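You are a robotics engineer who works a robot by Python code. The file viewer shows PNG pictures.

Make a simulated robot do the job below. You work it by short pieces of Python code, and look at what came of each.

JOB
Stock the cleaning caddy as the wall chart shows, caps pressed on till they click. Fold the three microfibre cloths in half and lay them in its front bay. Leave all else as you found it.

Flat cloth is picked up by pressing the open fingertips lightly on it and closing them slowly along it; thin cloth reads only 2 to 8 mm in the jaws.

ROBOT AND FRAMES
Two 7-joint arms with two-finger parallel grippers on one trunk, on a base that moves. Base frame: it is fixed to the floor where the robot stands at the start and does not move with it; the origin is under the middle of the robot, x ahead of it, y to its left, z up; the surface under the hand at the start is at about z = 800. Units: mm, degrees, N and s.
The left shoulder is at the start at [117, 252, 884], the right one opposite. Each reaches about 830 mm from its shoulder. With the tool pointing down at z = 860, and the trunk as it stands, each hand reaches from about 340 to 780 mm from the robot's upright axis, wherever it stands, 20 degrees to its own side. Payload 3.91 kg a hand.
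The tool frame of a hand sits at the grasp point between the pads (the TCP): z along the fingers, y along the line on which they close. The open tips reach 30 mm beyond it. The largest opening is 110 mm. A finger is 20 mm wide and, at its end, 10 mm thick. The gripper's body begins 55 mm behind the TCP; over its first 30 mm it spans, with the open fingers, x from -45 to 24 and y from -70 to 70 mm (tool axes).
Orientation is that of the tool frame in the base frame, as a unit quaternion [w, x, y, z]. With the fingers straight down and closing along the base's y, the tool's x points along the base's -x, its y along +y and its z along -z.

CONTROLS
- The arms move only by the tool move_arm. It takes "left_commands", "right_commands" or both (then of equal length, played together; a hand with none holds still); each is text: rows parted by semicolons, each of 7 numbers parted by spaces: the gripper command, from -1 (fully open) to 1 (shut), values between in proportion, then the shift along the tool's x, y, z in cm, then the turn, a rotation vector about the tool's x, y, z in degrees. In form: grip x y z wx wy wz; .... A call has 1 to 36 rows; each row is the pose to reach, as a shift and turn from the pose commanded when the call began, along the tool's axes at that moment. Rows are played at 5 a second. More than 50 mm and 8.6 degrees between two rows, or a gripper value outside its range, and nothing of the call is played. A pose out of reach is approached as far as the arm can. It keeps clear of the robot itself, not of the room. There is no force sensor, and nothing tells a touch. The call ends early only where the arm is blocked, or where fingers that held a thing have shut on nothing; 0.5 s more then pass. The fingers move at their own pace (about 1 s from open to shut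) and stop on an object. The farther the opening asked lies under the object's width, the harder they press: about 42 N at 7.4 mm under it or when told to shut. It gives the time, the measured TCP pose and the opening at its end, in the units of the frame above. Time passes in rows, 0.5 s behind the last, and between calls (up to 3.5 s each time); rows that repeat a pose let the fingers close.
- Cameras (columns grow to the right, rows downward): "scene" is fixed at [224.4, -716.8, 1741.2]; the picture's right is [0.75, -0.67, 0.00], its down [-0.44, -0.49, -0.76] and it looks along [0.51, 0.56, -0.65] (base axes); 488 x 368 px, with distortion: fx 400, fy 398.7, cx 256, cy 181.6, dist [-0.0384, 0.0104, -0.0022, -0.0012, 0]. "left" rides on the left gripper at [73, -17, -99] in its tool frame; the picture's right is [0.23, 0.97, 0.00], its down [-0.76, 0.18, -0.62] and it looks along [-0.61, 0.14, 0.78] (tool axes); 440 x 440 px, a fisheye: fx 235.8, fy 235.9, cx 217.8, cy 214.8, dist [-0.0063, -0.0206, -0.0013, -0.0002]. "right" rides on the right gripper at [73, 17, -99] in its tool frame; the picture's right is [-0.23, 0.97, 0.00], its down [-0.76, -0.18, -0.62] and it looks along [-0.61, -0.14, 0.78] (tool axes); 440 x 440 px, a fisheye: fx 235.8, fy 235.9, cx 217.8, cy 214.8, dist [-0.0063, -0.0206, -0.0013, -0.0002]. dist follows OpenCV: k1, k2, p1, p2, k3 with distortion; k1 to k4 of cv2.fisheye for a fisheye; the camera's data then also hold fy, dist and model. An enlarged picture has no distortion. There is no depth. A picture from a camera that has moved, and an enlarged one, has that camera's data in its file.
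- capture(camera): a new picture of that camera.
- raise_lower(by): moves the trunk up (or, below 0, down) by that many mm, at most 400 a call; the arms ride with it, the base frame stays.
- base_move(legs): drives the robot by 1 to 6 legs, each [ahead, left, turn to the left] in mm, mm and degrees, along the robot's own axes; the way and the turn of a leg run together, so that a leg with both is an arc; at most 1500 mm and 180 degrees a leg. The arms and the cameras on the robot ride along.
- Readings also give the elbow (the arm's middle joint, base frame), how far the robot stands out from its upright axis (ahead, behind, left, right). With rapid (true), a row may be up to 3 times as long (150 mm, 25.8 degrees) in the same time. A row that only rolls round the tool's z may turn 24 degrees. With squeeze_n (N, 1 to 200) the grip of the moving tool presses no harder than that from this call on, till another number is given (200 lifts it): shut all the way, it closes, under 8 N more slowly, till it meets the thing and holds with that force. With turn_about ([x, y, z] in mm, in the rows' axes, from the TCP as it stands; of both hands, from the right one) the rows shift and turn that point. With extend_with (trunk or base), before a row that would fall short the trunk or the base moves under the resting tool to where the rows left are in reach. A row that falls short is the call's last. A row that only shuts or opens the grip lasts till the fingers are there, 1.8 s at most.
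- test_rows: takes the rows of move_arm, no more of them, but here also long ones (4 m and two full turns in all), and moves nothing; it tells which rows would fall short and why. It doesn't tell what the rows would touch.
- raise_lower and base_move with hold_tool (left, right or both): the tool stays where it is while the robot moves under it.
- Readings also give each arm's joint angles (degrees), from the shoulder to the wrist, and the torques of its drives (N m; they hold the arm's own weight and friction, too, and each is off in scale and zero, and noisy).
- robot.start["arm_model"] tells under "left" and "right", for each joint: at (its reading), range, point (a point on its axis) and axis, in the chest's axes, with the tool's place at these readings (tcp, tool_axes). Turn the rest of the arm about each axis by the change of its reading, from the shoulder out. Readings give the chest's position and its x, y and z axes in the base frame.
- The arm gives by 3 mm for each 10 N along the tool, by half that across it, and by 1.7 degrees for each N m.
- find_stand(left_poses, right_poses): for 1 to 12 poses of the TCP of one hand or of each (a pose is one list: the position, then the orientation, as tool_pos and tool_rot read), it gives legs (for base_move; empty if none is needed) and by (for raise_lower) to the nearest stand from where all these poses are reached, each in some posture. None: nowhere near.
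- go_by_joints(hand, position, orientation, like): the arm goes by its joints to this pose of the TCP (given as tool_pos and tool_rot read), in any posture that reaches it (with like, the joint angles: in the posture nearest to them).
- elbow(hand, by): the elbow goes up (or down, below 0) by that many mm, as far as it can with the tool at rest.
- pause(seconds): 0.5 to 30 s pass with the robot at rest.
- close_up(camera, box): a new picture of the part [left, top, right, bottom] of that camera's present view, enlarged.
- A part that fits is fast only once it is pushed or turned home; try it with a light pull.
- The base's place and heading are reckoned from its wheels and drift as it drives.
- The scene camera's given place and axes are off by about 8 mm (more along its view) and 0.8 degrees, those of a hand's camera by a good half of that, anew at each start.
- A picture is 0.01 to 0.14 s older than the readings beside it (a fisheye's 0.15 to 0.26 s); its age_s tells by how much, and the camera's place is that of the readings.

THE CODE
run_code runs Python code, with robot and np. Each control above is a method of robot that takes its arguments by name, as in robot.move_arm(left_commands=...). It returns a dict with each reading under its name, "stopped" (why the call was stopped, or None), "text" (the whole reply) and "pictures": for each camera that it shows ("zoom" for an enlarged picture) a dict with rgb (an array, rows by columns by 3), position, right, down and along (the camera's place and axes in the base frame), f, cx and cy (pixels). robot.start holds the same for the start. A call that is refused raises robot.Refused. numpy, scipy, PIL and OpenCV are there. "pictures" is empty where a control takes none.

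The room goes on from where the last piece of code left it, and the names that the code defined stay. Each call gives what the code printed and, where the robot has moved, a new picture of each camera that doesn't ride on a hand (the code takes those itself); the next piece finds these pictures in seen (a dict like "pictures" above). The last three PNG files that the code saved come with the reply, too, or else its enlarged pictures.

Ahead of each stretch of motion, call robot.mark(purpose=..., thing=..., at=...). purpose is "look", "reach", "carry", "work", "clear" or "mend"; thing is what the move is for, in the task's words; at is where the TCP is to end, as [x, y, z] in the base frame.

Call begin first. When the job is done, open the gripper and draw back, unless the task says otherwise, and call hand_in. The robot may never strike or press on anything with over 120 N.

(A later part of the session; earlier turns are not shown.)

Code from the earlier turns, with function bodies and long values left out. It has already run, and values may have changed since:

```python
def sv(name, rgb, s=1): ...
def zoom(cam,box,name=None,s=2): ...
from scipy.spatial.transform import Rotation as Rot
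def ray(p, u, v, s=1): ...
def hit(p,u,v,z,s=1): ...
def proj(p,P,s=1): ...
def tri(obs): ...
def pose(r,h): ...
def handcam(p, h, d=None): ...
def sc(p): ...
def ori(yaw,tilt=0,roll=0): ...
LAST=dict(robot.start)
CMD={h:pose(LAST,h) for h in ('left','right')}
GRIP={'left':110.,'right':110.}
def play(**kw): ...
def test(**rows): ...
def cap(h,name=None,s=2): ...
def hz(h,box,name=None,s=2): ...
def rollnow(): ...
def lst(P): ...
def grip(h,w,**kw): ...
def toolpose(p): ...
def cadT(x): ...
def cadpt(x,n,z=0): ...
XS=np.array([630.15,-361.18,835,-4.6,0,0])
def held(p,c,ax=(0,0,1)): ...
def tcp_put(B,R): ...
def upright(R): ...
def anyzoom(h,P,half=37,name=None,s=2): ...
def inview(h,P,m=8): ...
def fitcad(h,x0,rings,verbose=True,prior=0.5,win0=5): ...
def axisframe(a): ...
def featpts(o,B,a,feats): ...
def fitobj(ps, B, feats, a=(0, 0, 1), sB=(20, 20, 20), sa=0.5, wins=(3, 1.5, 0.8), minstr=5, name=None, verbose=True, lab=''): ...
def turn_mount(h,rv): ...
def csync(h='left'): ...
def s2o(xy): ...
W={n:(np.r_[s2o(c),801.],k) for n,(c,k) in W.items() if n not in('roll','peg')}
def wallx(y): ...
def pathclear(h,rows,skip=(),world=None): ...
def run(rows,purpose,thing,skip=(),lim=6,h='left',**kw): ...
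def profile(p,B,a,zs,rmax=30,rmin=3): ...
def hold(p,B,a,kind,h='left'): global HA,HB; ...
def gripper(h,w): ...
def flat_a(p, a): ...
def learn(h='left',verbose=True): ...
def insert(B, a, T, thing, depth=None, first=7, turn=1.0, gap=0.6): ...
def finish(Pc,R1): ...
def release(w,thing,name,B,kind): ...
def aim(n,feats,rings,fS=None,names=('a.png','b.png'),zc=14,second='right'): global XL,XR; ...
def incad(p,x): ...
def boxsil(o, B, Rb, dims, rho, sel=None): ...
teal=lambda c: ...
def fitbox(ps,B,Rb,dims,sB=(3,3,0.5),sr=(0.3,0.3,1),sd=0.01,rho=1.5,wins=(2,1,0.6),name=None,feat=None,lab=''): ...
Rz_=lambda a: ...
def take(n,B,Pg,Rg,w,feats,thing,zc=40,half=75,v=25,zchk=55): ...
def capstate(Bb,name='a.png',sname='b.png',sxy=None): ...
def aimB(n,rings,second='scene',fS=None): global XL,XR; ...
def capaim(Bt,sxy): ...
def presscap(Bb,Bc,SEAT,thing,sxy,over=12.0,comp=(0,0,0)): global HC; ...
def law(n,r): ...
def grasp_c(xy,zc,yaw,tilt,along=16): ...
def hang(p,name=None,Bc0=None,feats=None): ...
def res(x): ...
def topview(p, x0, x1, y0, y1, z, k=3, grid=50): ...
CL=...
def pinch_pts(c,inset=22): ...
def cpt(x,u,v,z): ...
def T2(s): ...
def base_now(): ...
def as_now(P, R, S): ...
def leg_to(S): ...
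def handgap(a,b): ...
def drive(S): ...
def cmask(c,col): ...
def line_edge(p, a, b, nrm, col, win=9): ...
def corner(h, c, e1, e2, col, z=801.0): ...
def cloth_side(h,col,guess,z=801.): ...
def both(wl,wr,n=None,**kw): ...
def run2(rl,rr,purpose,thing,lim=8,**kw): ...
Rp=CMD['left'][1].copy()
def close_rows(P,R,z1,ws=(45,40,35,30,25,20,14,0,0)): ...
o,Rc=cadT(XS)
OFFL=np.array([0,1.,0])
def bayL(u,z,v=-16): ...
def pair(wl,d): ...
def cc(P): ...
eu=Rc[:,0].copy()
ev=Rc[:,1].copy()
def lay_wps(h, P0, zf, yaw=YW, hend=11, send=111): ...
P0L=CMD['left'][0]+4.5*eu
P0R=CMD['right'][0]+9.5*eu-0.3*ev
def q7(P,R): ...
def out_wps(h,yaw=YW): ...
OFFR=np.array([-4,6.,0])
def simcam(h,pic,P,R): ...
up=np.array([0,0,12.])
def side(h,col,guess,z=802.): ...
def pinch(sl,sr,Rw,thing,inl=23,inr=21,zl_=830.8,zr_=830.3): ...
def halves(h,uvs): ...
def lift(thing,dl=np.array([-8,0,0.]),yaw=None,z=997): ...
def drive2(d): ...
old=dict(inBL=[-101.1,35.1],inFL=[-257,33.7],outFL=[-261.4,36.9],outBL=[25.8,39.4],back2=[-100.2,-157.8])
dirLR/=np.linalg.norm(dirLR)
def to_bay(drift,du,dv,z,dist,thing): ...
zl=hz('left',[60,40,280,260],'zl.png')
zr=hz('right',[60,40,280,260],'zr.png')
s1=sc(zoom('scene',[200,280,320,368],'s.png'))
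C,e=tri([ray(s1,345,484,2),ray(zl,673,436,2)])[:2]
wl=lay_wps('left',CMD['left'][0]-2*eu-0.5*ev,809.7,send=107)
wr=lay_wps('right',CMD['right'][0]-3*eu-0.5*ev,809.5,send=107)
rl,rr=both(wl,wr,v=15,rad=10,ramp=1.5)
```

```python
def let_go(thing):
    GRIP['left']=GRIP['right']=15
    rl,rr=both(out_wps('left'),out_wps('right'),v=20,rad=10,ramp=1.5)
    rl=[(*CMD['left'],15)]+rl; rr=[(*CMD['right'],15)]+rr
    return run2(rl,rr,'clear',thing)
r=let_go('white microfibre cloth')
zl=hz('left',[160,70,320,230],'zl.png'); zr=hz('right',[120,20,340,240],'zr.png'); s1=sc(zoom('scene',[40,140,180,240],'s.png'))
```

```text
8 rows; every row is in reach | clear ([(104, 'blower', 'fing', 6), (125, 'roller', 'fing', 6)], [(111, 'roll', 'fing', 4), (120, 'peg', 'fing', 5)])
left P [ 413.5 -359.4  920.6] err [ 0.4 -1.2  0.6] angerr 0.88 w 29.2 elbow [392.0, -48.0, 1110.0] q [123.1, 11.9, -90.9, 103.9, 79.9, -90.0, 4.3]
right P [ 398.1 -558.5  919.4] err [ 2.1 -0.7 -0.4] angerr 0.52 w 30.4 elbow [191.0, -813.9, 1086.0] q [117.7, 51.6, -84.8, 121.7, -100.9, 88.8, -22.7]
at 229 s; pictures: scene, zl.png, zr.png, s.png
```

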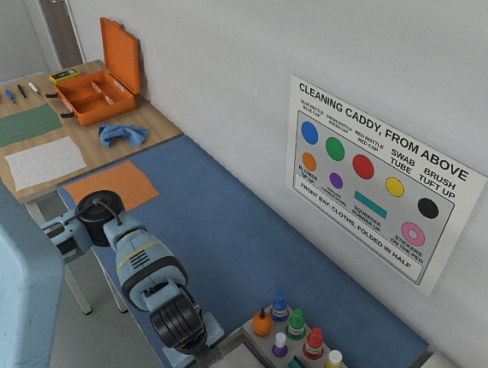

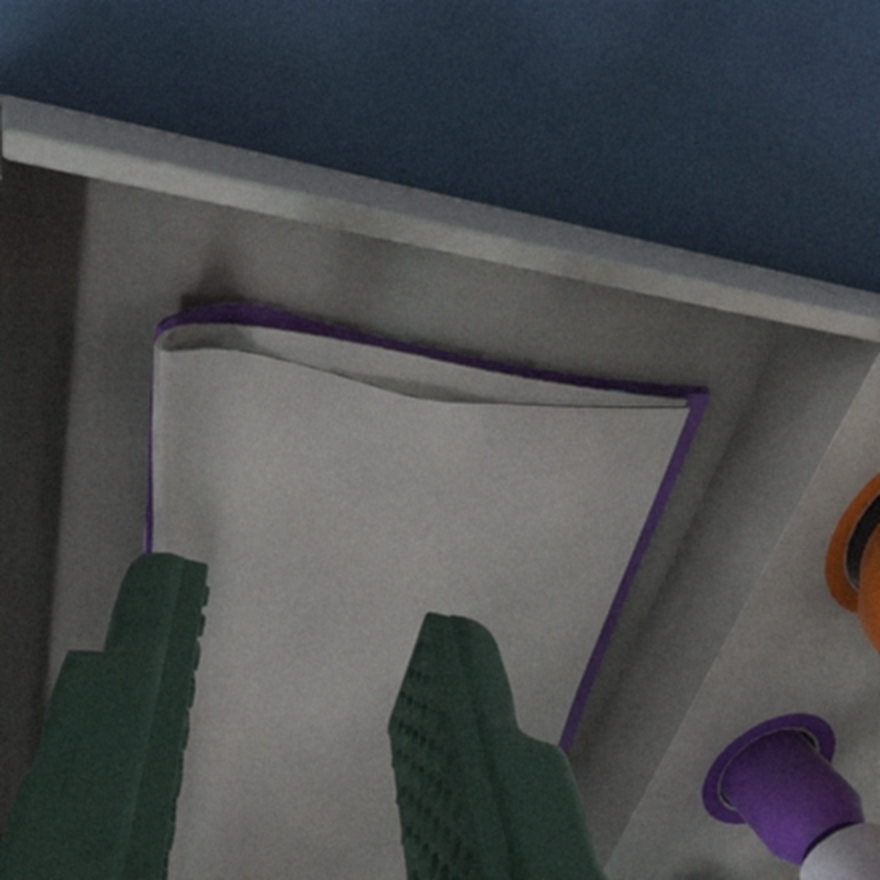

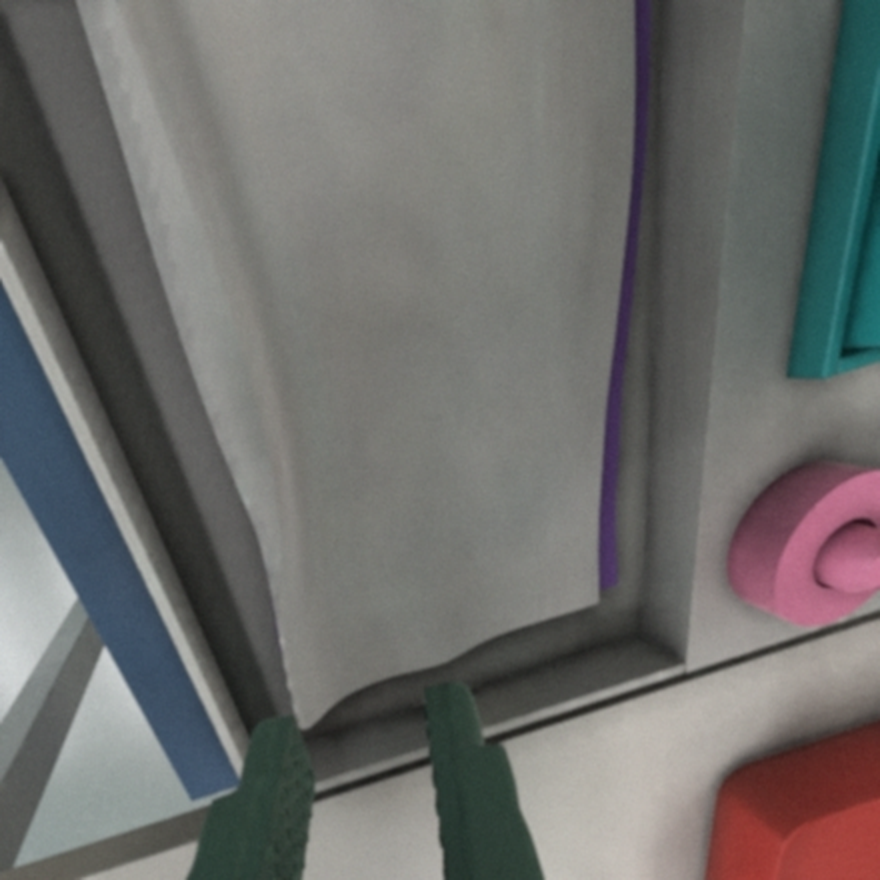

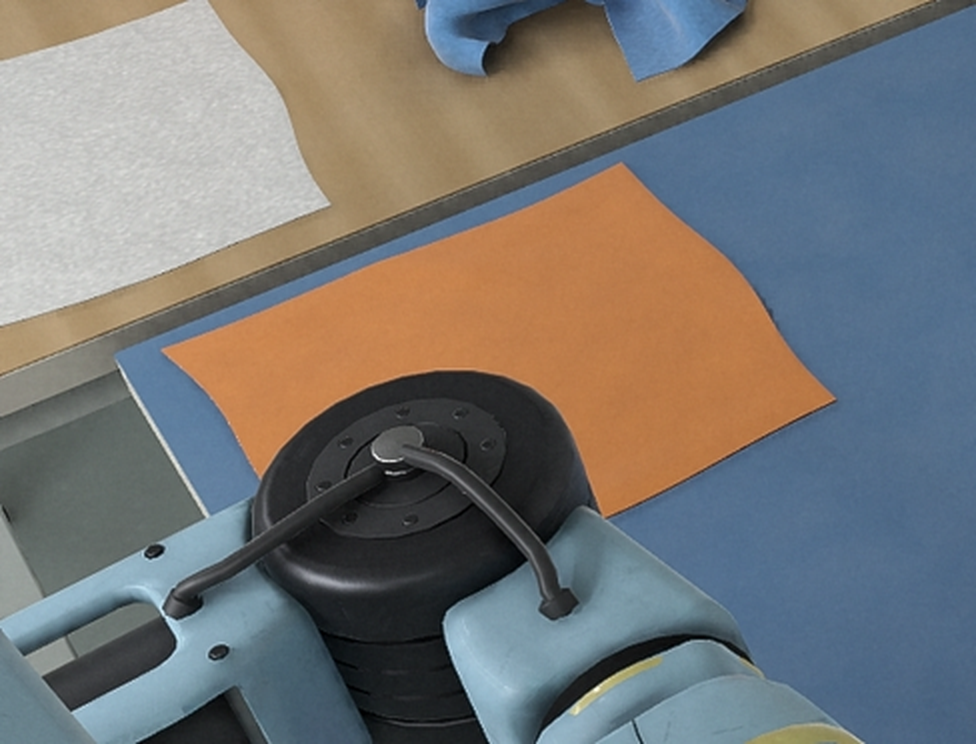

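```python
for z,pts in ((zl,dict(pfold=(157,330,809),pedge=(709,390,808),wfold=(153,345,814),wedge=(690,400,812))),(zr,dict(wfold=(303,729,814),wedge=(600,603,812),pedge=(619,587,808),wfold2=(78,0,814)))):
    for nm,(u,v,zz) in pts.items(): print(z['h'],nm,cc(hit(z,u,v,zz,2)))
print([hit(s1,u,v,801,2) for u,v in ((161,349),(622,162),(836,400))])
dB=np.array([46,540,0.]); dr=1.7*eu+2*ev
aL,aR,yw=pinch_pts(CL['orange']); Ro=ori(yw)
hl=np.r_[aL,905]+OFFL+dr+[0,-3,0]; hr=np.r_[aR,905]+OFFR+dr+[-1,-3,0]
PLn,PRn=hl-dB,hr-dB; print(PLn,PRn)
rl,rr=both([((CMD['left'][0]+PLn)/2+up+[-8,0,0],ori(-94.5,0,4),45),(PLn,Ro,52)],[((CMD['right'][0]+PRn)/2+up+[-8,0,0],ori(-94.5,0,4),45),(PRn,Ro,52)],v=45,rad=150,ramp=2)
t=test(left=rl,right=rr); print(len(rl),t,pathclear('left',rl)[:2],pathclear('right',rr)[:2],min(handgap(rl,rr)))
if t.startswith('every'):
    robot.mark(purpose='reach',thing='orange microfibre cloth',at=lst(hl))
    r=play(left=rl,right=rr)
    if not r.get('stopped'): r=drive2(dB)
cap('left','l.png'); cap('right','r.png')
```

```text
left pfold [-223.3    2.7  -26. ]
left pedge [-103.2    9.6  -27. ]
left wfold [-224.4    1.3  -21. ]
left wedge [-109.6    7.9  -23. ]
right wfold [-228.1 -248.4  -21. ]
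right wedge [-109.  -236.7  -23. ]
right pedge [ -99.4 -234.7  -27. ]
right wfold2 [-220.6  -75.5  -21. ]
[array([433.6, 521.6, 801. ]), array([684.9, 501.3, 801. ]), array([666.4, 253.9, 801. ])]
[513.9 -47.9 905. ] [ 495.1 -245.5  905. ]
12 every row is in reach [(99, 'blower', 'fing', 1), (127, 'roller', 'fing', 0)] [(53, 'blower', 'fing', 6), (78, 'roller', 'fing', 4)] 55
left P [513.6 -48.5 905.3] err [-0.3 -0.6  0.3] angerr 0.62 w 51.2 elbow [304.9, 181.1, 1095.0] q [120.2, 54.9, -90.0, 101.0, 89.6, -89.6, -40.1]
right P [ 494.  -244.7  905.3] err [-1.1  0.8  0.3] angerr 0.48 w 51.2 elbow [324.8, -503.0, 1083.9] q [118.0, -9.2, -86.3, 60.7, -94.0, 92.3, -24.0]
base [  3.4 246.7  -6.7] None
left moved [ 45.  540.3   0.3]
right moved [ 47.7 539.6  -0.1]
turned 0.53
left P [558.6 491.8 905.6] err [-0.3 -0.6  0.3] angerr 0.71 w 51.2 elbow [348.0, 719.9, 1095.1] q [120.2, 54.9, -90.0, 101.1, 89.6, -89.7, -40.0]
right P [541.7 294.9 905.2] err [-1.1  0.8  0.3] angerr 0.51 w 51.2 elbow [375.1, 35.3, 1084.0] q [118.0, -9.1, -86.3, 60.8, -94.1, 92.2, -24.0]
at 237 s; pictures: scene, l.png, r.png
```

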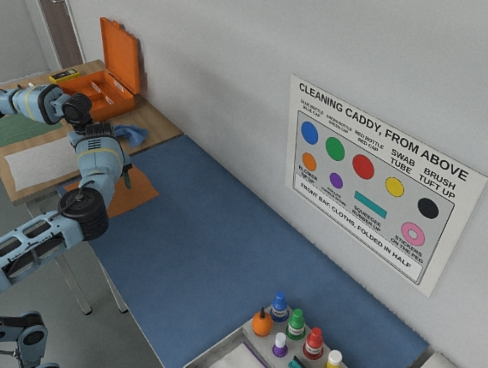

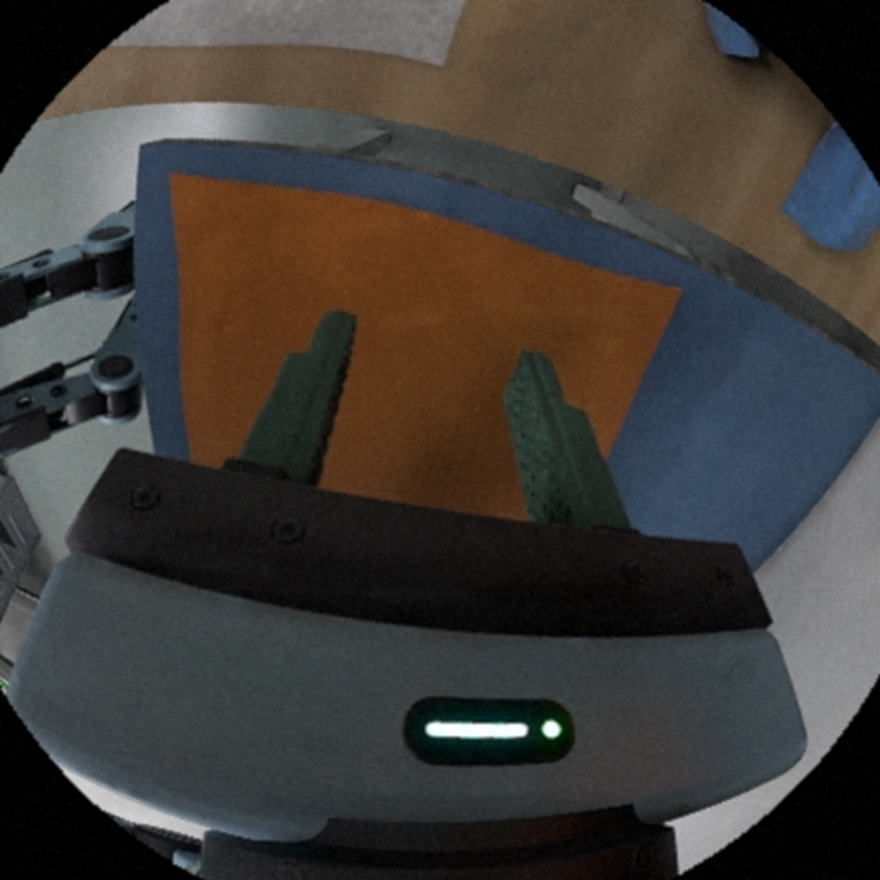

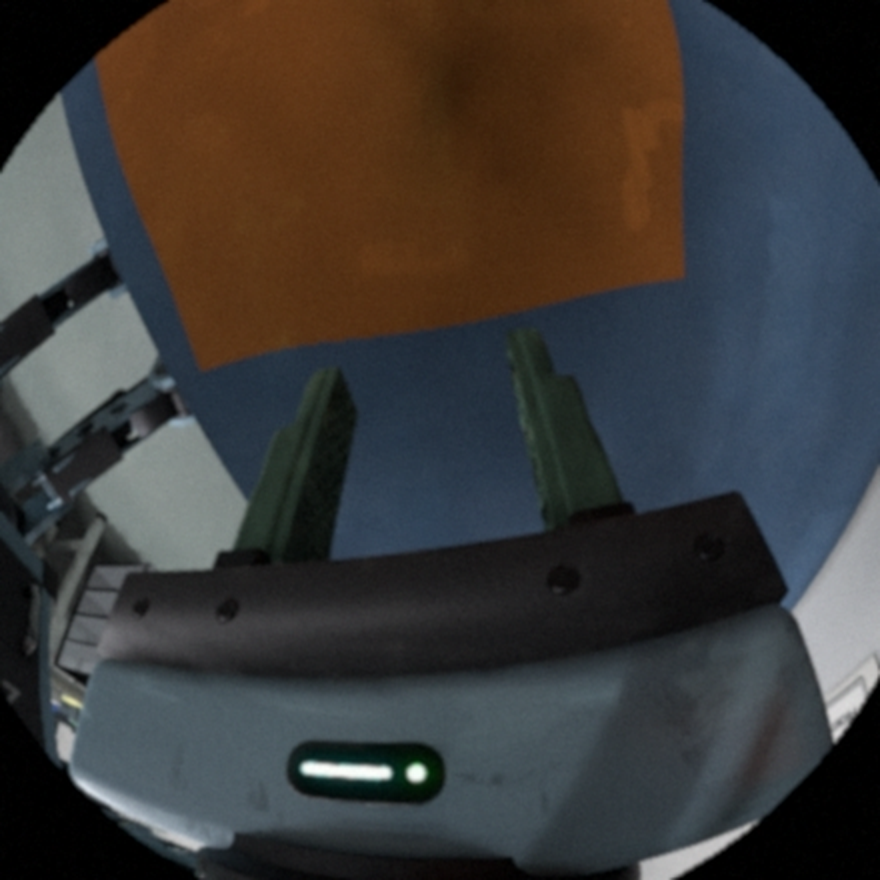

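```python
pl=handcam(cap('left'),'left'); pr_=handcam(cap('right'),'right')
c=[hit(pl,168,173,802,2)[:2],hit(pr_,201,372,802,2)[:2],hit(pl,682,290,802,2)[:2],hit(pr_,686,277,802,2)[:2]]; print(c)
sl=side('left','orange',c); sr=side('right','orange',c)
for h in CMD: print(h,np.round(Rot.from_matrix(pose(LAST,h)[1]@CMD[h][1].T).as_rotvec(degrees=True),2),np.round(Rot.from_matrix(CMD[h][1]@Ro.T).as_rotvec(degrees=True),2))
for h,p in (('left',pl),('right',pr_)): print(h,np.round(Rot.from_matrix(p['R']@CMD[h][1].T).as_rotvec(degrees=True),2), p['P']-CMD[h][0])
```

```text
[array([429.3, 533.8]), array([412.2, 291.3]), array([681. , 515.7]), array([663.1, 275.5])]
left corners [429.9 533.9 802. ] [681.6 515.9 802. ] length 252.3 (known 252.3) -> cloth z 802.0
left mid [555.8 524.9 802. ] edge bulge -2.1 (40 pts) yaw -94.1 tool [558.  492.4 905.4]
right corners [412.2 290.9 802. ] [662.4 274.7 802. ] length 250.7 (known 251.4) -> cloth z 801.4
right mid [537.3 282.8 802. ] edge bulge 5.8 (40 pts) yaw -93.7 tool [542.1 295.8 905.2]
left [-0.  -0.7  0.3] [-0.  -0.   0.5]
right [ 0.1 -0.3  0.4] [-0.  -0.   0.5]
left [-0.1 -0.7  0.3] [-0.9 -0.   0.1]
right [ 0.1 -0.4  0.3] [-0.7  1.7  0.3]
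at 237 s; pictures: 845_zoom.png, 848_zoom.png, 850_zoom.png
```

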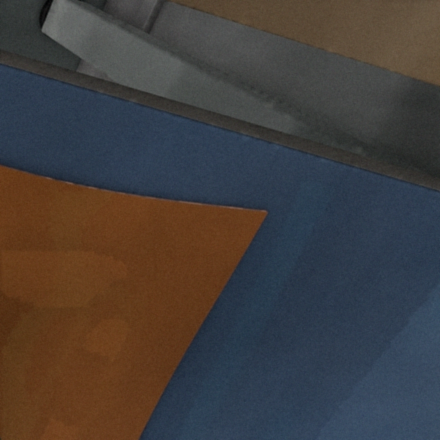

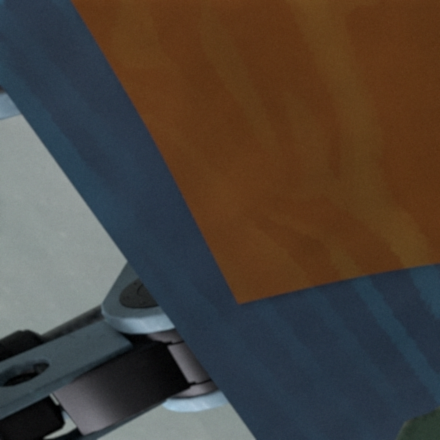

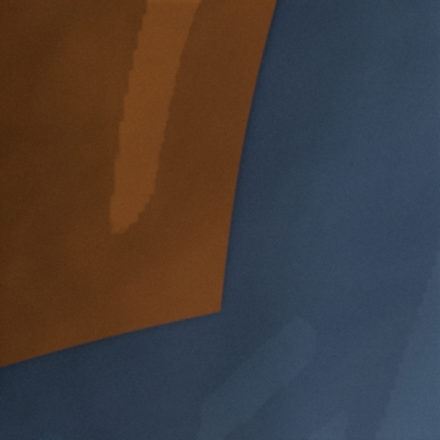

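```python
for h,p in (('left',pl),('right',pr_)):
    Rm=Rot.from_matrix([p['R'],pose(LAST,h)[1]]).mean().as_matrix(); CMD[h]=(CMD[h][0],Rm)
Ro=ori(-93.9)
tl=CMD['left'][0]+(sl[0]-23*sl[1]-sl[3]); tr=CMD['right'][0]+(sr[0]-20*sr[1]-sr[3]); tl[2]=830.2; tr[2]=829.7
print(tl,tr,np.linalg.norm(tl-tr))
rl,rr=both([(tl+[0,0,30],Ro,53),(tl,Ro,53)],[(tr+[0,0,30],Ro,53),(tr,Ro,53)],v=20,rad=20,ramp=2.5)
r=run2(rl,rr,'reach','orange microfibre cloth')
el=LAST['left_tool_pos'][2]-tl[2]; er=LAST['right_tool_pos'][2]-tr[2]; print('press',el,er)
if not r.get('stopped') and 2.3<min(el,er) and max(el,er)<5.5:
    ws=(49,45,41,37,33,29,25,20,14,0)
    r=play(left=[(tl,Ro,w) for w in ws],right=[(tr,Ro,w) for w in ws])
cap('left','l.png'); cap('right','r.png')
```

```text
[555.  502.  830.2] [539.3 301.1 829.7] 201.5141131478655
8 rows; every row is in reach | clear ([(340, 'wall', 'body', 0)], [(338, 'wall', 'body', 0)])
left P [554.9 502.  833.9] err [-0.1  0.   3.7] angerr 0.36 w 51.2 elbow [343.0, 723.0, 1065.0] q [112.4, 55.6, -91.7, 100.1, 84.2, -82.5, -42.1]
right P [538.3 302.3 833.3] err [-1.   1.2  3.6] angerr 0.28 w 51.2 elbow [369.9, 46.0, 1045.9] q [111.6, -10.9, -90.6, 57.7, -97.7, 86.5, -23.7]
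press 3.699999999999932 3.599999999999909
left P [555.3 501.5 833.8] err [ 0.3 -0.5  3.6] angerr 0.42 w 2.2 elbow [343.0, 723.1, 1064.0] q [112.3, 55.6, -91.5, 100.2, 83.9, -82.5, -42.0]
right P [537.8 302.7 833.2] err [-1.5  1.6  3.5] angerr 0.29 w 3.4 elbow [370.1, 44.9, 1045.9] q [111.5, -10.7, -90.5, 58.0, -97.5, 86.4, -24.1]
at 248 s; pictures: scene, l.png, r.png
```

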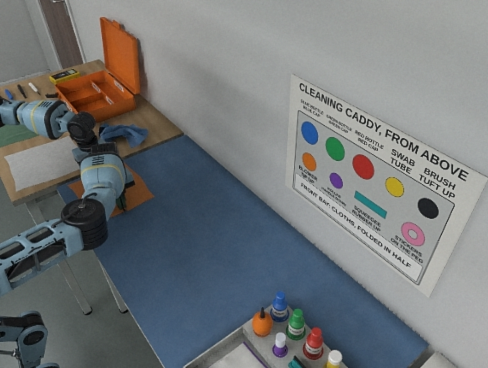

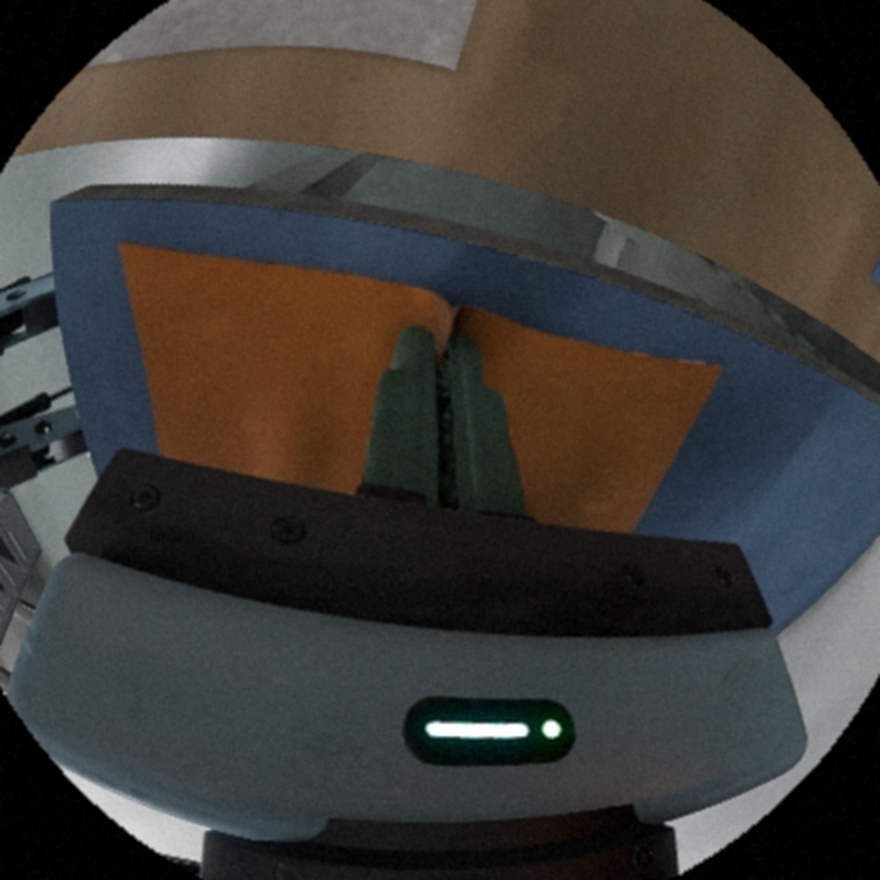

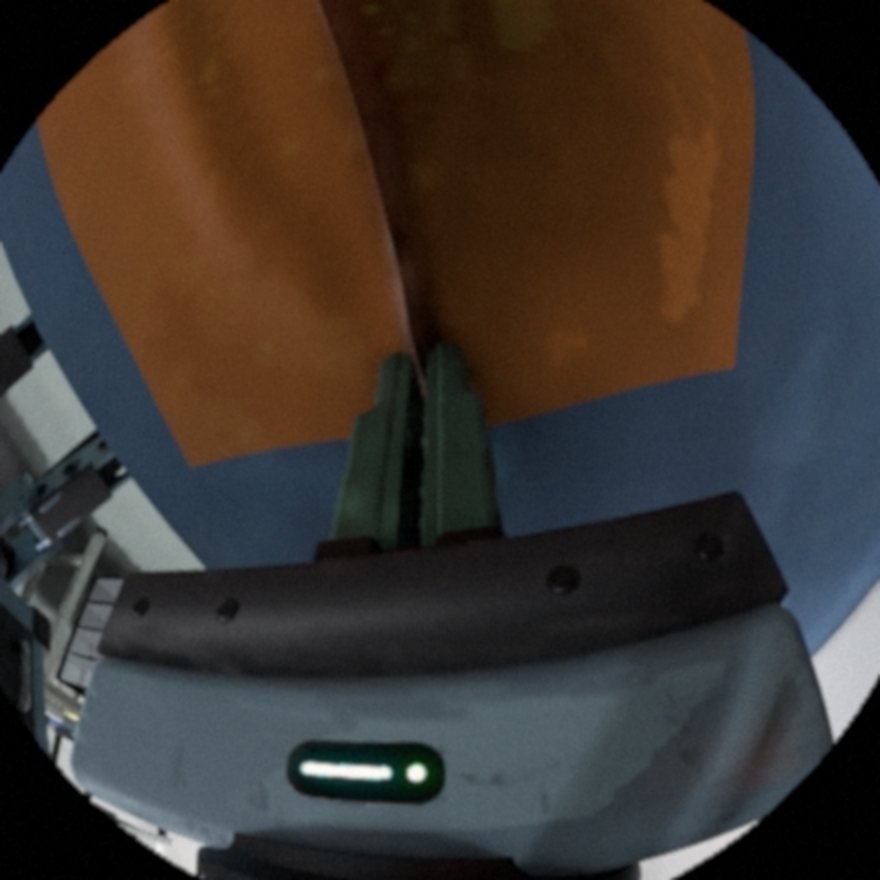

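```python
a=halves('left',[(119,242),(721,366)]); b=halves('right',[(192,467),(735,367)])
r=lift('orange microfibre cloth')
zl=hz('left',[170,90,270,190],'zl.png'); cap('right','r.png')
print(LAST['left_grip_width'],LAST['right_grip_width'])
```

```text
left [[23.8, -110.2, 30.7], [23.1, 103.0, 32.5]]
right [[-19.6, -105.4, 31.5], [-17.8, 106.9, 31.2]]
12 rows; every row is in reach | clear ([(345, 'wall', 'body', 0)], [(342, 'wall', 'body', 0)])
left P [546.9 501.9 996.8] err [-0.1 -0.1 -0.2] angerr 0.19 w 2.2 elbow [340.9, 724.9, 1127.9] q [127.0, 55.9, -84.4, 101.3, 96.2, -100.4, -40.9]
right P [530.1 302.9 996.5] err [-1.2  1.8  0. ] angerr 0.14 w 2.4 elbow [371.0, 44.0, 1135.1] q [125.7, -10.6, -81.3, 59.9, -88.9, 99.5, -21.8]
2.2 2.4
at 251 s; pictures: scene, zl.png, r.png
```

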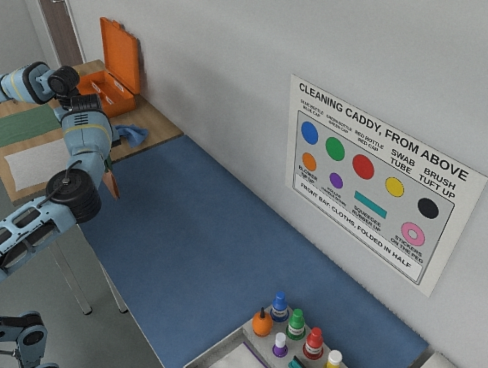

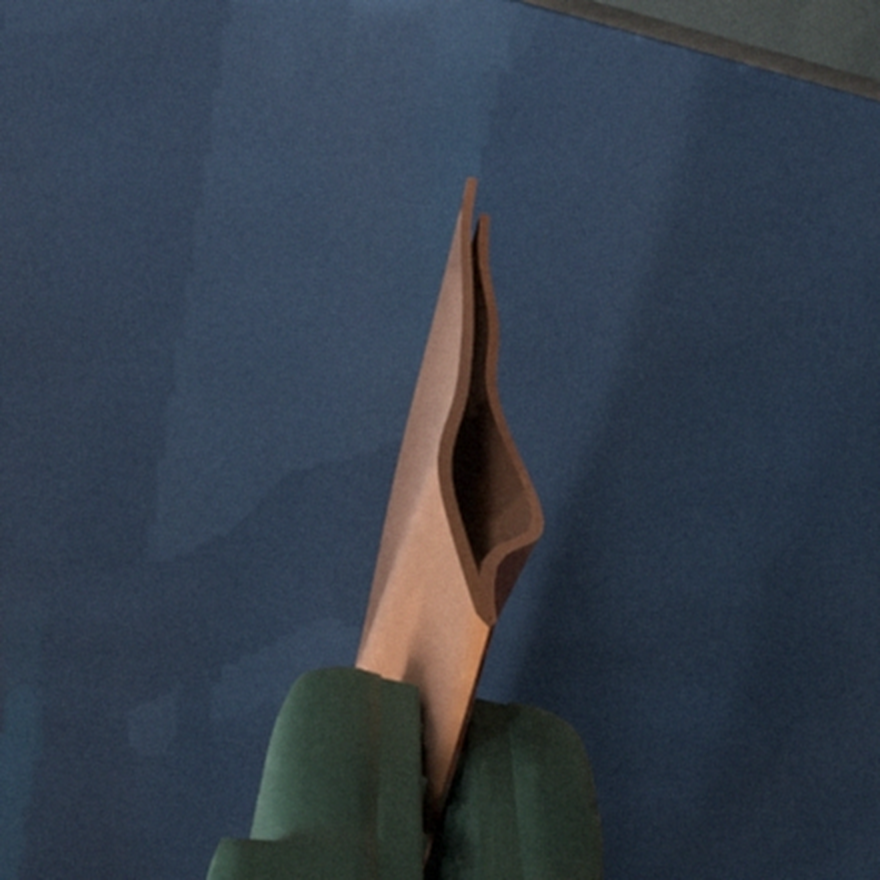

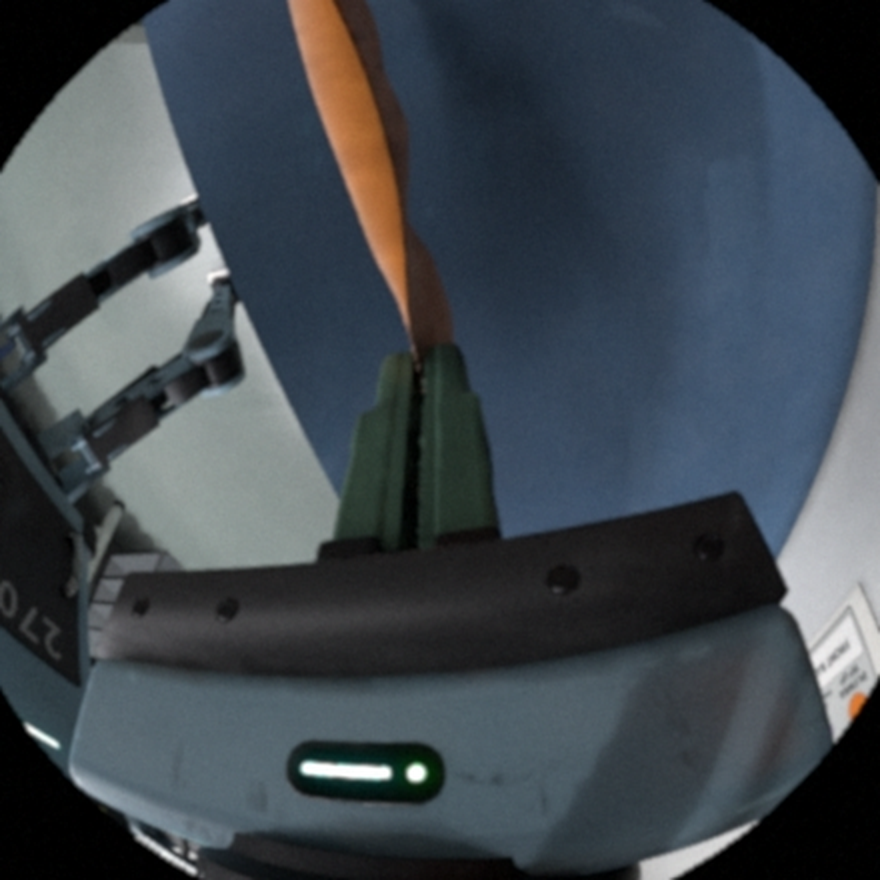

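```python
robot.mark(purpose='carry',thing='orange microfibre cloth',at=lst(CMD['left'][0]+[-47,-540,0]))
r=drive2(np.array([-47,-539,0.]))
cap('left','l.png'); zr2=hz('right',[130,110,380,290],'zr2.png')
```

```text
base [ -43.2 -300.3   -5.7] None
left moved [ -50.7 -542.2    0. ]
right moved [ -47.6 -542.5   -0.3]
turned 0.89
left P [496.2 -40.3 996.8] err [-0.1 -0.1 -0.2] angerr 0.15 w 2.2 elbow [286.2, 179.0, 1128.0] q [127.1, 55.9, -84.4, 101.3, 96.2, -100.4, -40.9]
right P [ 482.5 -239.6  996.2] err [-1.2  1.8  0. ] angerr 0.14 w 2.4 elbow [326.9, -502.1, 1134.9] q [125.7, -10.6, -81.3, 59.9, -89.0, 99.5, -21.8]
at 257 s; pictures: scene, l.png, zr2.png
```

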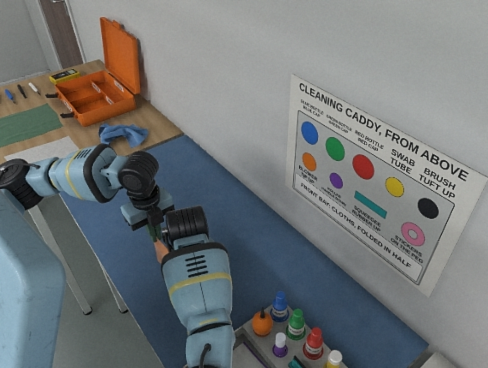

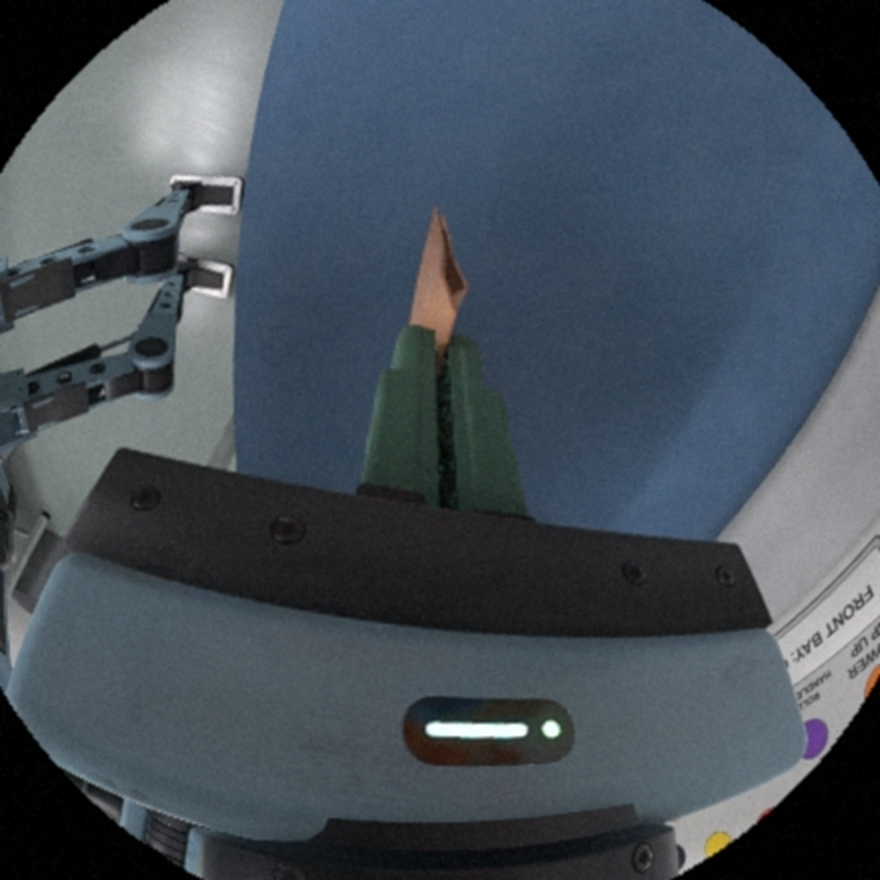

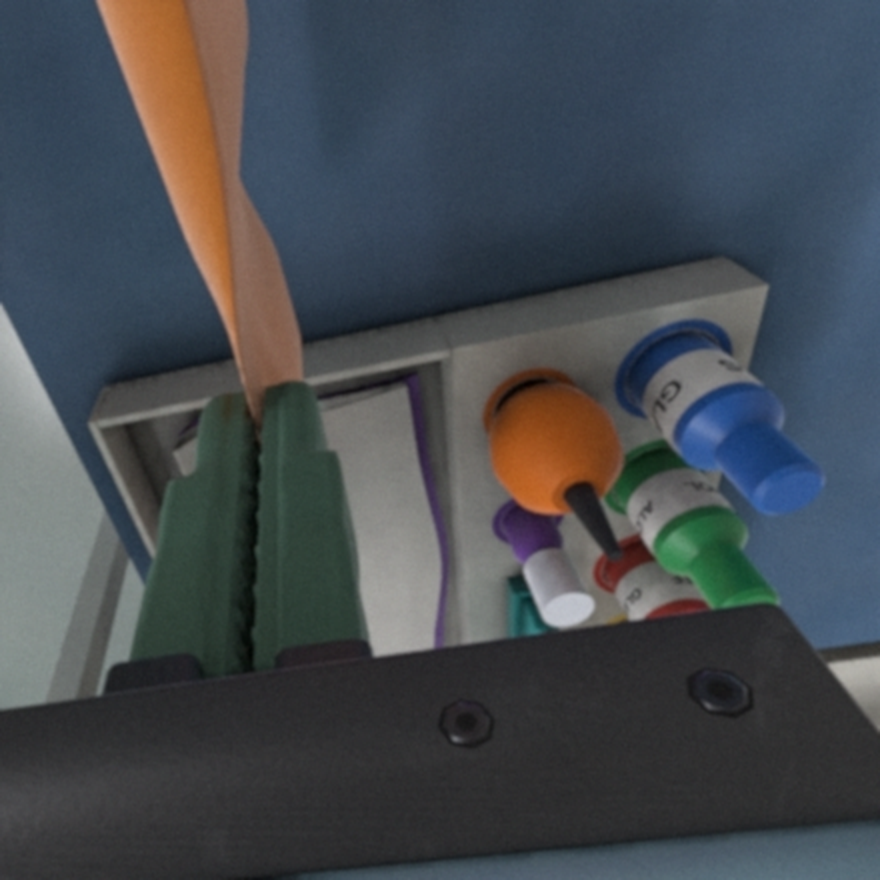

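```python
D={}
for nm,(u,v) in dict(inBL=(442,359),inFL=(100,428),outFL=(89,423),outBL=(768,285),back2=(465,640)).items():
    c=cc(hit(zr2,u,v,836,2)); D[nm]=c[:2]; print(nm,c,c[:2]-old[nm])
print(CMD['right'][0]-CMD['left'][0], np.linalg.norm(CMD['right'][0]-CMD['left'][0]))
print([np.round(Rot.from_matrix(CMD[h][1]@ori(-95.3).T).as_rotvec(degrees=True),2) for h in CMD])
```

```text
inBL [-96.3  47.3   1. ] [ 4.8 12.2]
inFL [-251.6   43.5    1. ] [5.4 9.8]
outFL [-255.5   47.1    1. ] [ 5.9 10.2]
outBL [30.8 53.9  1. ] [ 5.  14.5]
back2 [ -91.3 -142.3    1. ] [ 8.9 15.5]
[ -12.6 -201.2   -0.8] 201.57750831149514
[array([0. , 0. , 2.3]), array([0. , 0. , 2.3])]
at 257 s; pictures: none, as the robot has not moved
```

```python
th=0.95; M=Rz_(th); b0=o+Rc@np.r_[old['inBL'],0]; b1=o+Rc@np.r_[D['inBL']+[0.2,0.1],0]
mv=lambda P:b1+M@(np.array(P,float)-b0)
XS0=np.array(XS).copy(); XS=np.r_[mv(o),XS0[3]+th,0,0]; o,Rc=cadT(XS); eu,ev=Rc[:,0].copy(),Rc[:,1].copy()
for k in W: W[k]=(mv(W[k][0]),W[k][1])
P0L=mv(P0L); dirLR=M@dirLR; YW=-95.3+th; Rp=ori(YW); print(XS,cc(P0L))
A=P0L-3.5*eu-0.5*ev; A[2]=972; d=dirLR*201.7+[0,0,-0.6]
CL_,CR_=CMD['left'][0],CMD['right'][0]; Rm=ori(-93.4); top=np.r_[(A-3*eu)[:2],1006]
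m1=np.r_[(CL_+0.25*(top-CL_))[:2],1006]; d1=(CR_-CL_)*0.75+0.25*d
rl,rr=both([(m1,Rm,0),(top,Rp,0),(A,Rp,0)],[(m1+d1,Rm,0),(top+d,Rp,0),(A+d,Rp,0)],v=36,rad=14,ramp=3)
print([round(float(np.linalg.norm(a[0]-b[0])),1) for a,b in zip(rl,rr)])
r=run2(rl,rr,'carry','orange microfibre cloth')
zl=hz('left',[60,40,280,260],'zl.png'); zr=hz('right',[60,40,280,260],'zr.png'); s1=sc(zoom('scene',[200,280,320,368],'s.png'))
```

```text
[ 636.8 -347.7  835.    -3.6    0.     0. ] [-105.6  -15.   127. ]
[201.6, 201.6, 201.6, 201.6, 201.6, 201.6, 201.6, 201.7, 201.7, 201.7, 201.7, 201.7, 201.7, 201.7, 201.7]
15 rows; every row is in reach | clear ([(37, 'blower', 'fing', 13), (70, 'roller', 'fing', 13)], [(73, 'sq4', 'fing', 13), (75, 'peg', 'fing', 14)])
left P [ 526.5 -357.4  972.5] err [-0.5 -1.1  0.5] angerr 0.19 w 2.2 elbow [382.9, -85.8, 1131.0] q [124.8, 6.2, -86.5, 67.9, 93.1, -95.5, -26.6]
right P [ 511.5 -557.   972.1] err [-2.6  0.5  0.7] angerr 0.37 w 2.4 elbow [273.9, -749.1, 1119.0] q [122.9, 33.9, -84.1, 84.3, -88.4, 97.8, -40.7]
at 262 s; pictures: scene, zl.png, zr.png, s.png
```

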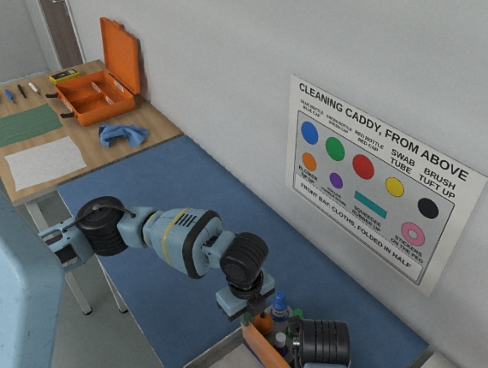

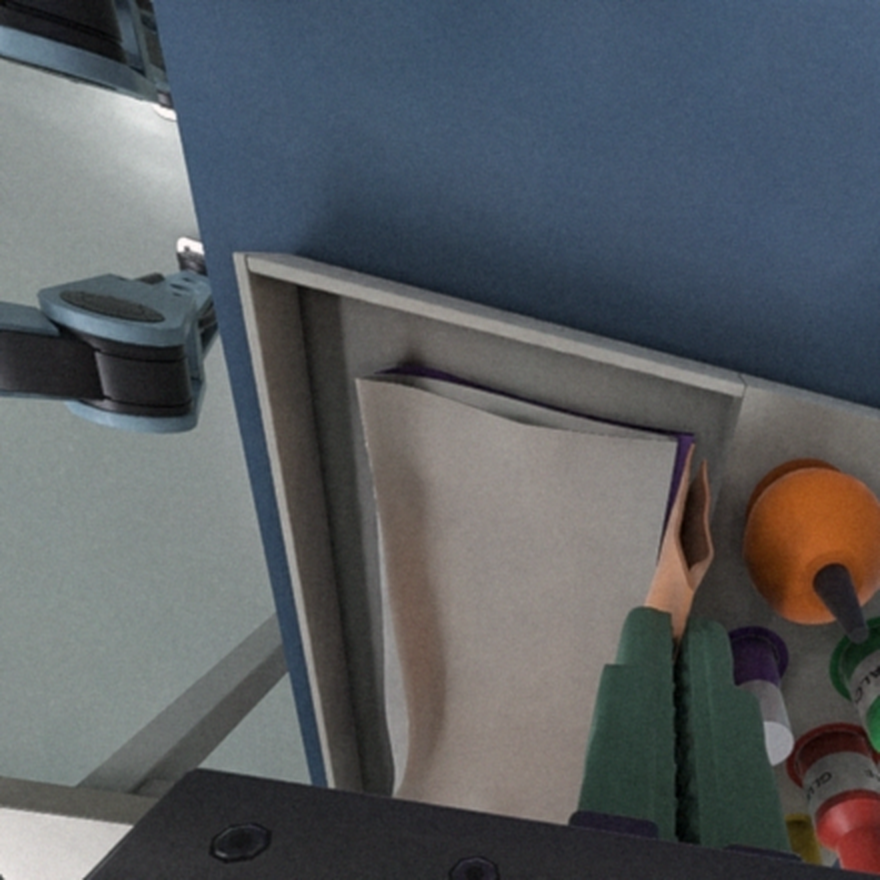

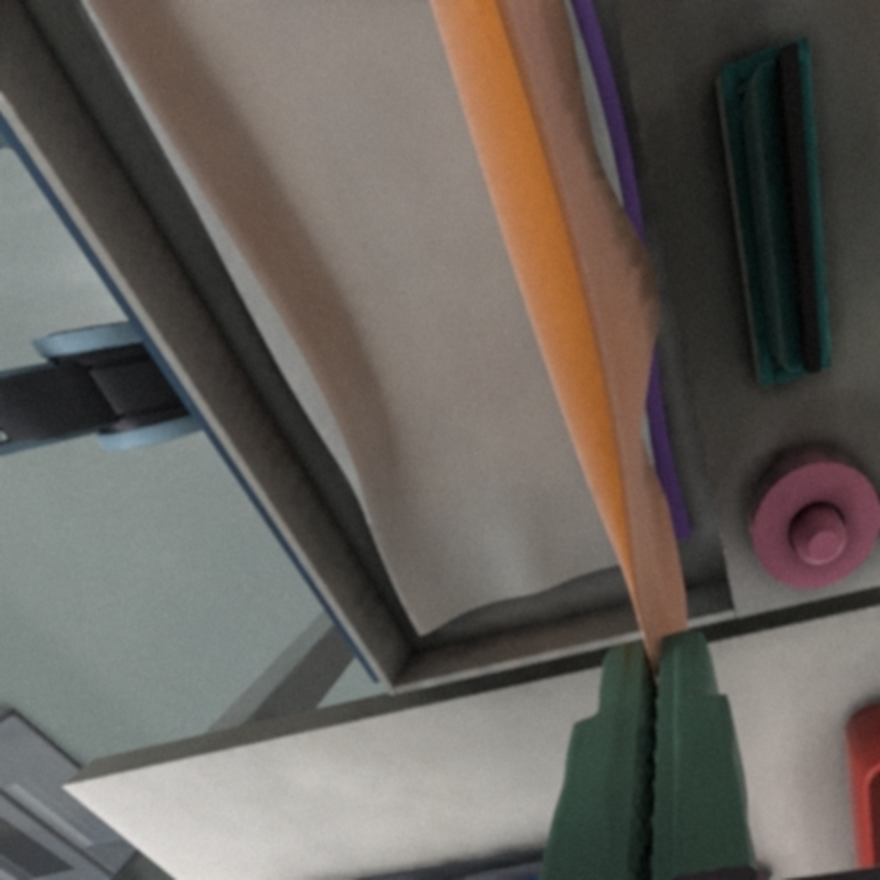

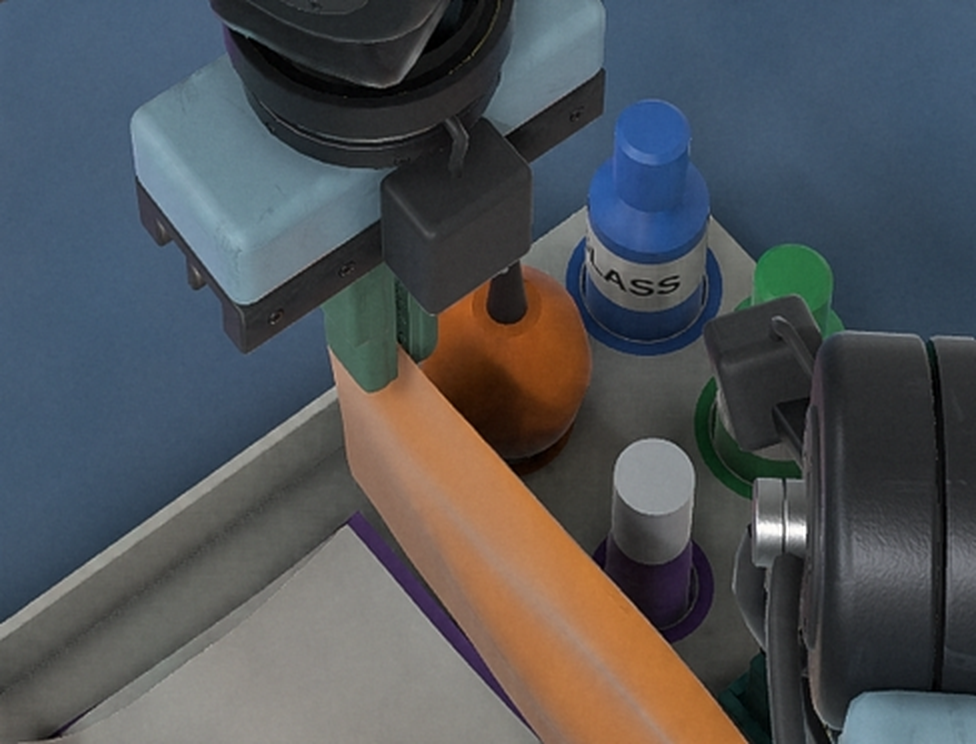

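```python
for z,pts in ((zl,dict(inFL=(248,269,835.5),inBL=(741,393,835.5),pEdge=(696,436,808.5),wEdge=(676,438,813),wFold=(356,379,816))),(zr,dict(inFR=(394,686,835.5),inBR=(734,609,835.5),wFold=(421,635,816),wFold2=(85,0,814),wFold3=(290,380,814),pEdge=(691,538,808.5),pEdge2=(592,0,808.5),wEdge2=(570,0,813),wEdge=(652,470,813)))):
    print(z['h'],'TCP',cc(z['P']))
    for nm,(u,v,zz) in pts.items(): print('  ',nm,cc(hit(z,u,v,zz,2)))
def scn(rr_): return mv(rr_[0]),M@rr_[1]
for nm,a,b in (('oBot',(353,476),(694,446)),('wEdge',(346,523),(676,438)),('pEdge',(357,513),(696,436)),('wFold',(20,739),(356,379))):
    C,e=tri([scn(ray(s1,*a,2)),ray(zl,*b,2)])[:2]; print(nm,cc(C),e)
z3=hz('left',[135,120,215,200],'z3.png'); s3=sc(zoom('scene',[185,335,235,368],'s.png'))
```

```text
left TCP [-110.2  -16.1  137.4]
   inFL [-253.1   28.5    0.5]
   inBL [-94.4  28.9   0.5]
   pEdge [-104.1    7.7  -26.5]
   wEdge [-112.     6.1  -22. ]
   wFold [-231.5    0.9  -19. ]
right TCP [-111.1 -215.4  137.5]
   inFR [-252.1 -257.7    0.5]
   inBR [ -92.5 -257.4    0.5]
   wFold [-238.3 -244.9  -19. ]
   wFold2 [-231.7  -47.7  -21. ]
   wFold3 [-233.9 -139.2  -21. ]
   pEdge [-104.9 -233.4  -26.5]
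   pEdge2 [-98.1 -79.8 -26.5]
   wEdge2 [-103.8  -79.4  -22. ]
   wEdge [-113.7 -201.3  -22. ]
oBot [-105.9    7.9   -6.3] [0.1, 0.1]
wEdge [-111.5    5.5  -24.6] [0.5, 0.5]
pEdge [-104.6    7.5  -29. ] [0.7, 0.7]
wFold [-225.3    3.4   -5.1] [0.6, 0.6]
at 262 s; pictures: z3.png, s.png
```

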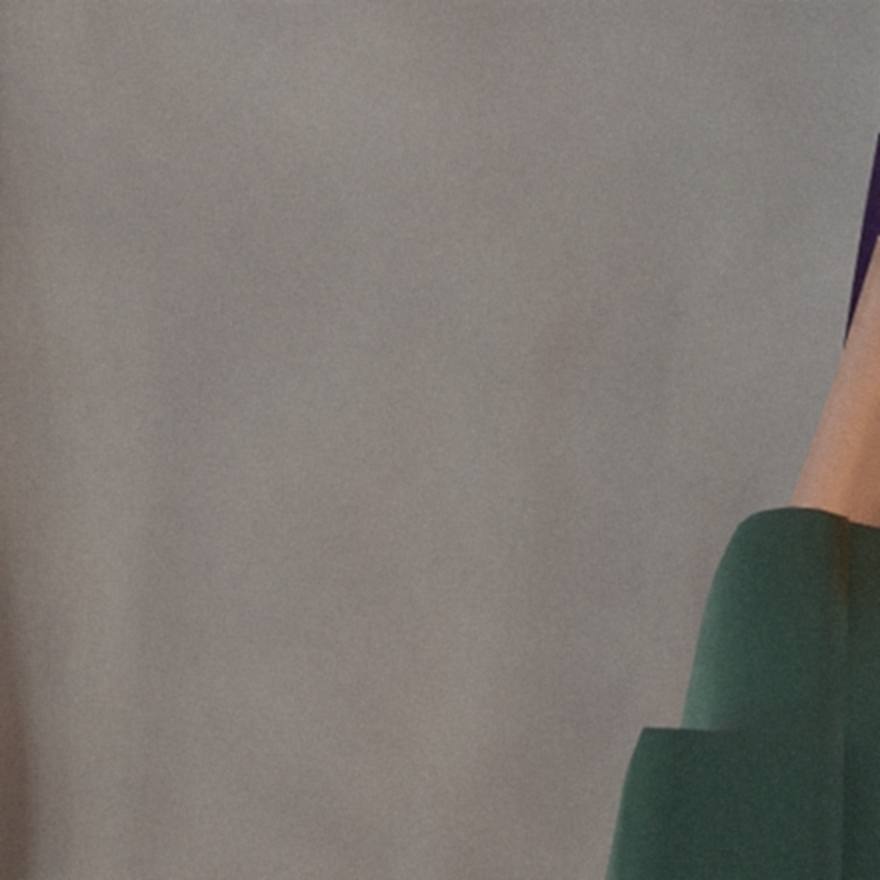

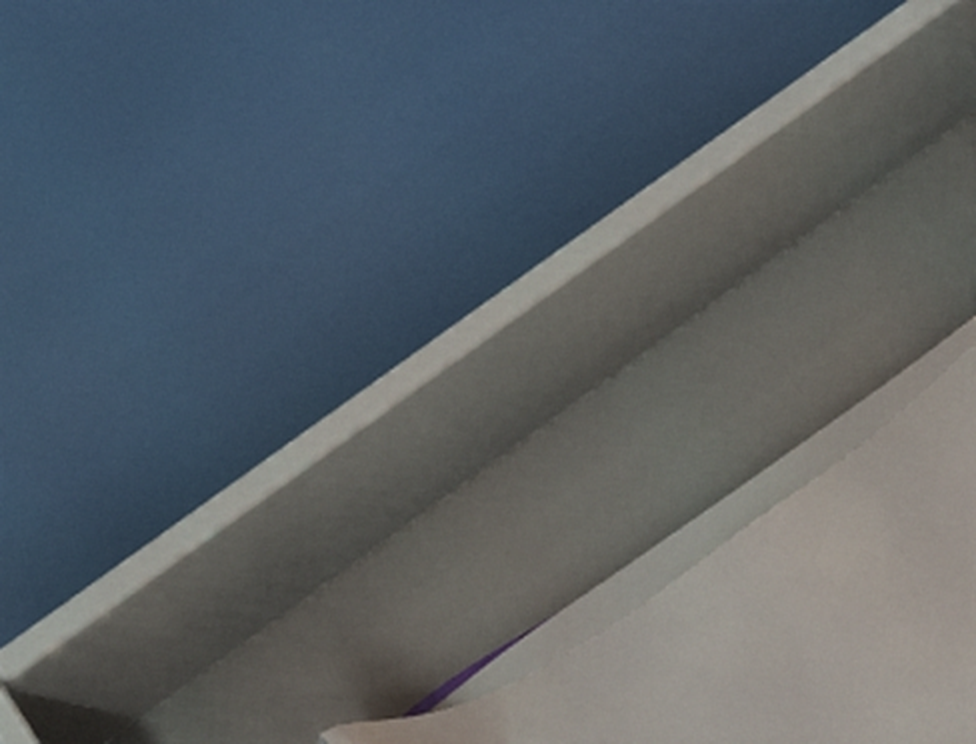

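```python
z3=hz('left',[110,90,190,170],'z3.png'); z4=hz('right',[130,150,210,230],'z4.png')
print(proj(z3,hit(zl,356,379,816,2),2))
def up2(p,name):
    im=p['rgb'].astype(float); lo,hi=np.percentile(im,1),np.percentile(im,99.5); sv(name,np.clip((im-lo)/(hi-lo)*255,0,255).astype(np.uint8),2)
up2(z3,'z3.png'); up2(z4,'z4.png'); up2(s3,'s.png')
```

```text
[[69.4 77.1]]
at 262 s; pictures: z3.png, z4.png, s.png
```

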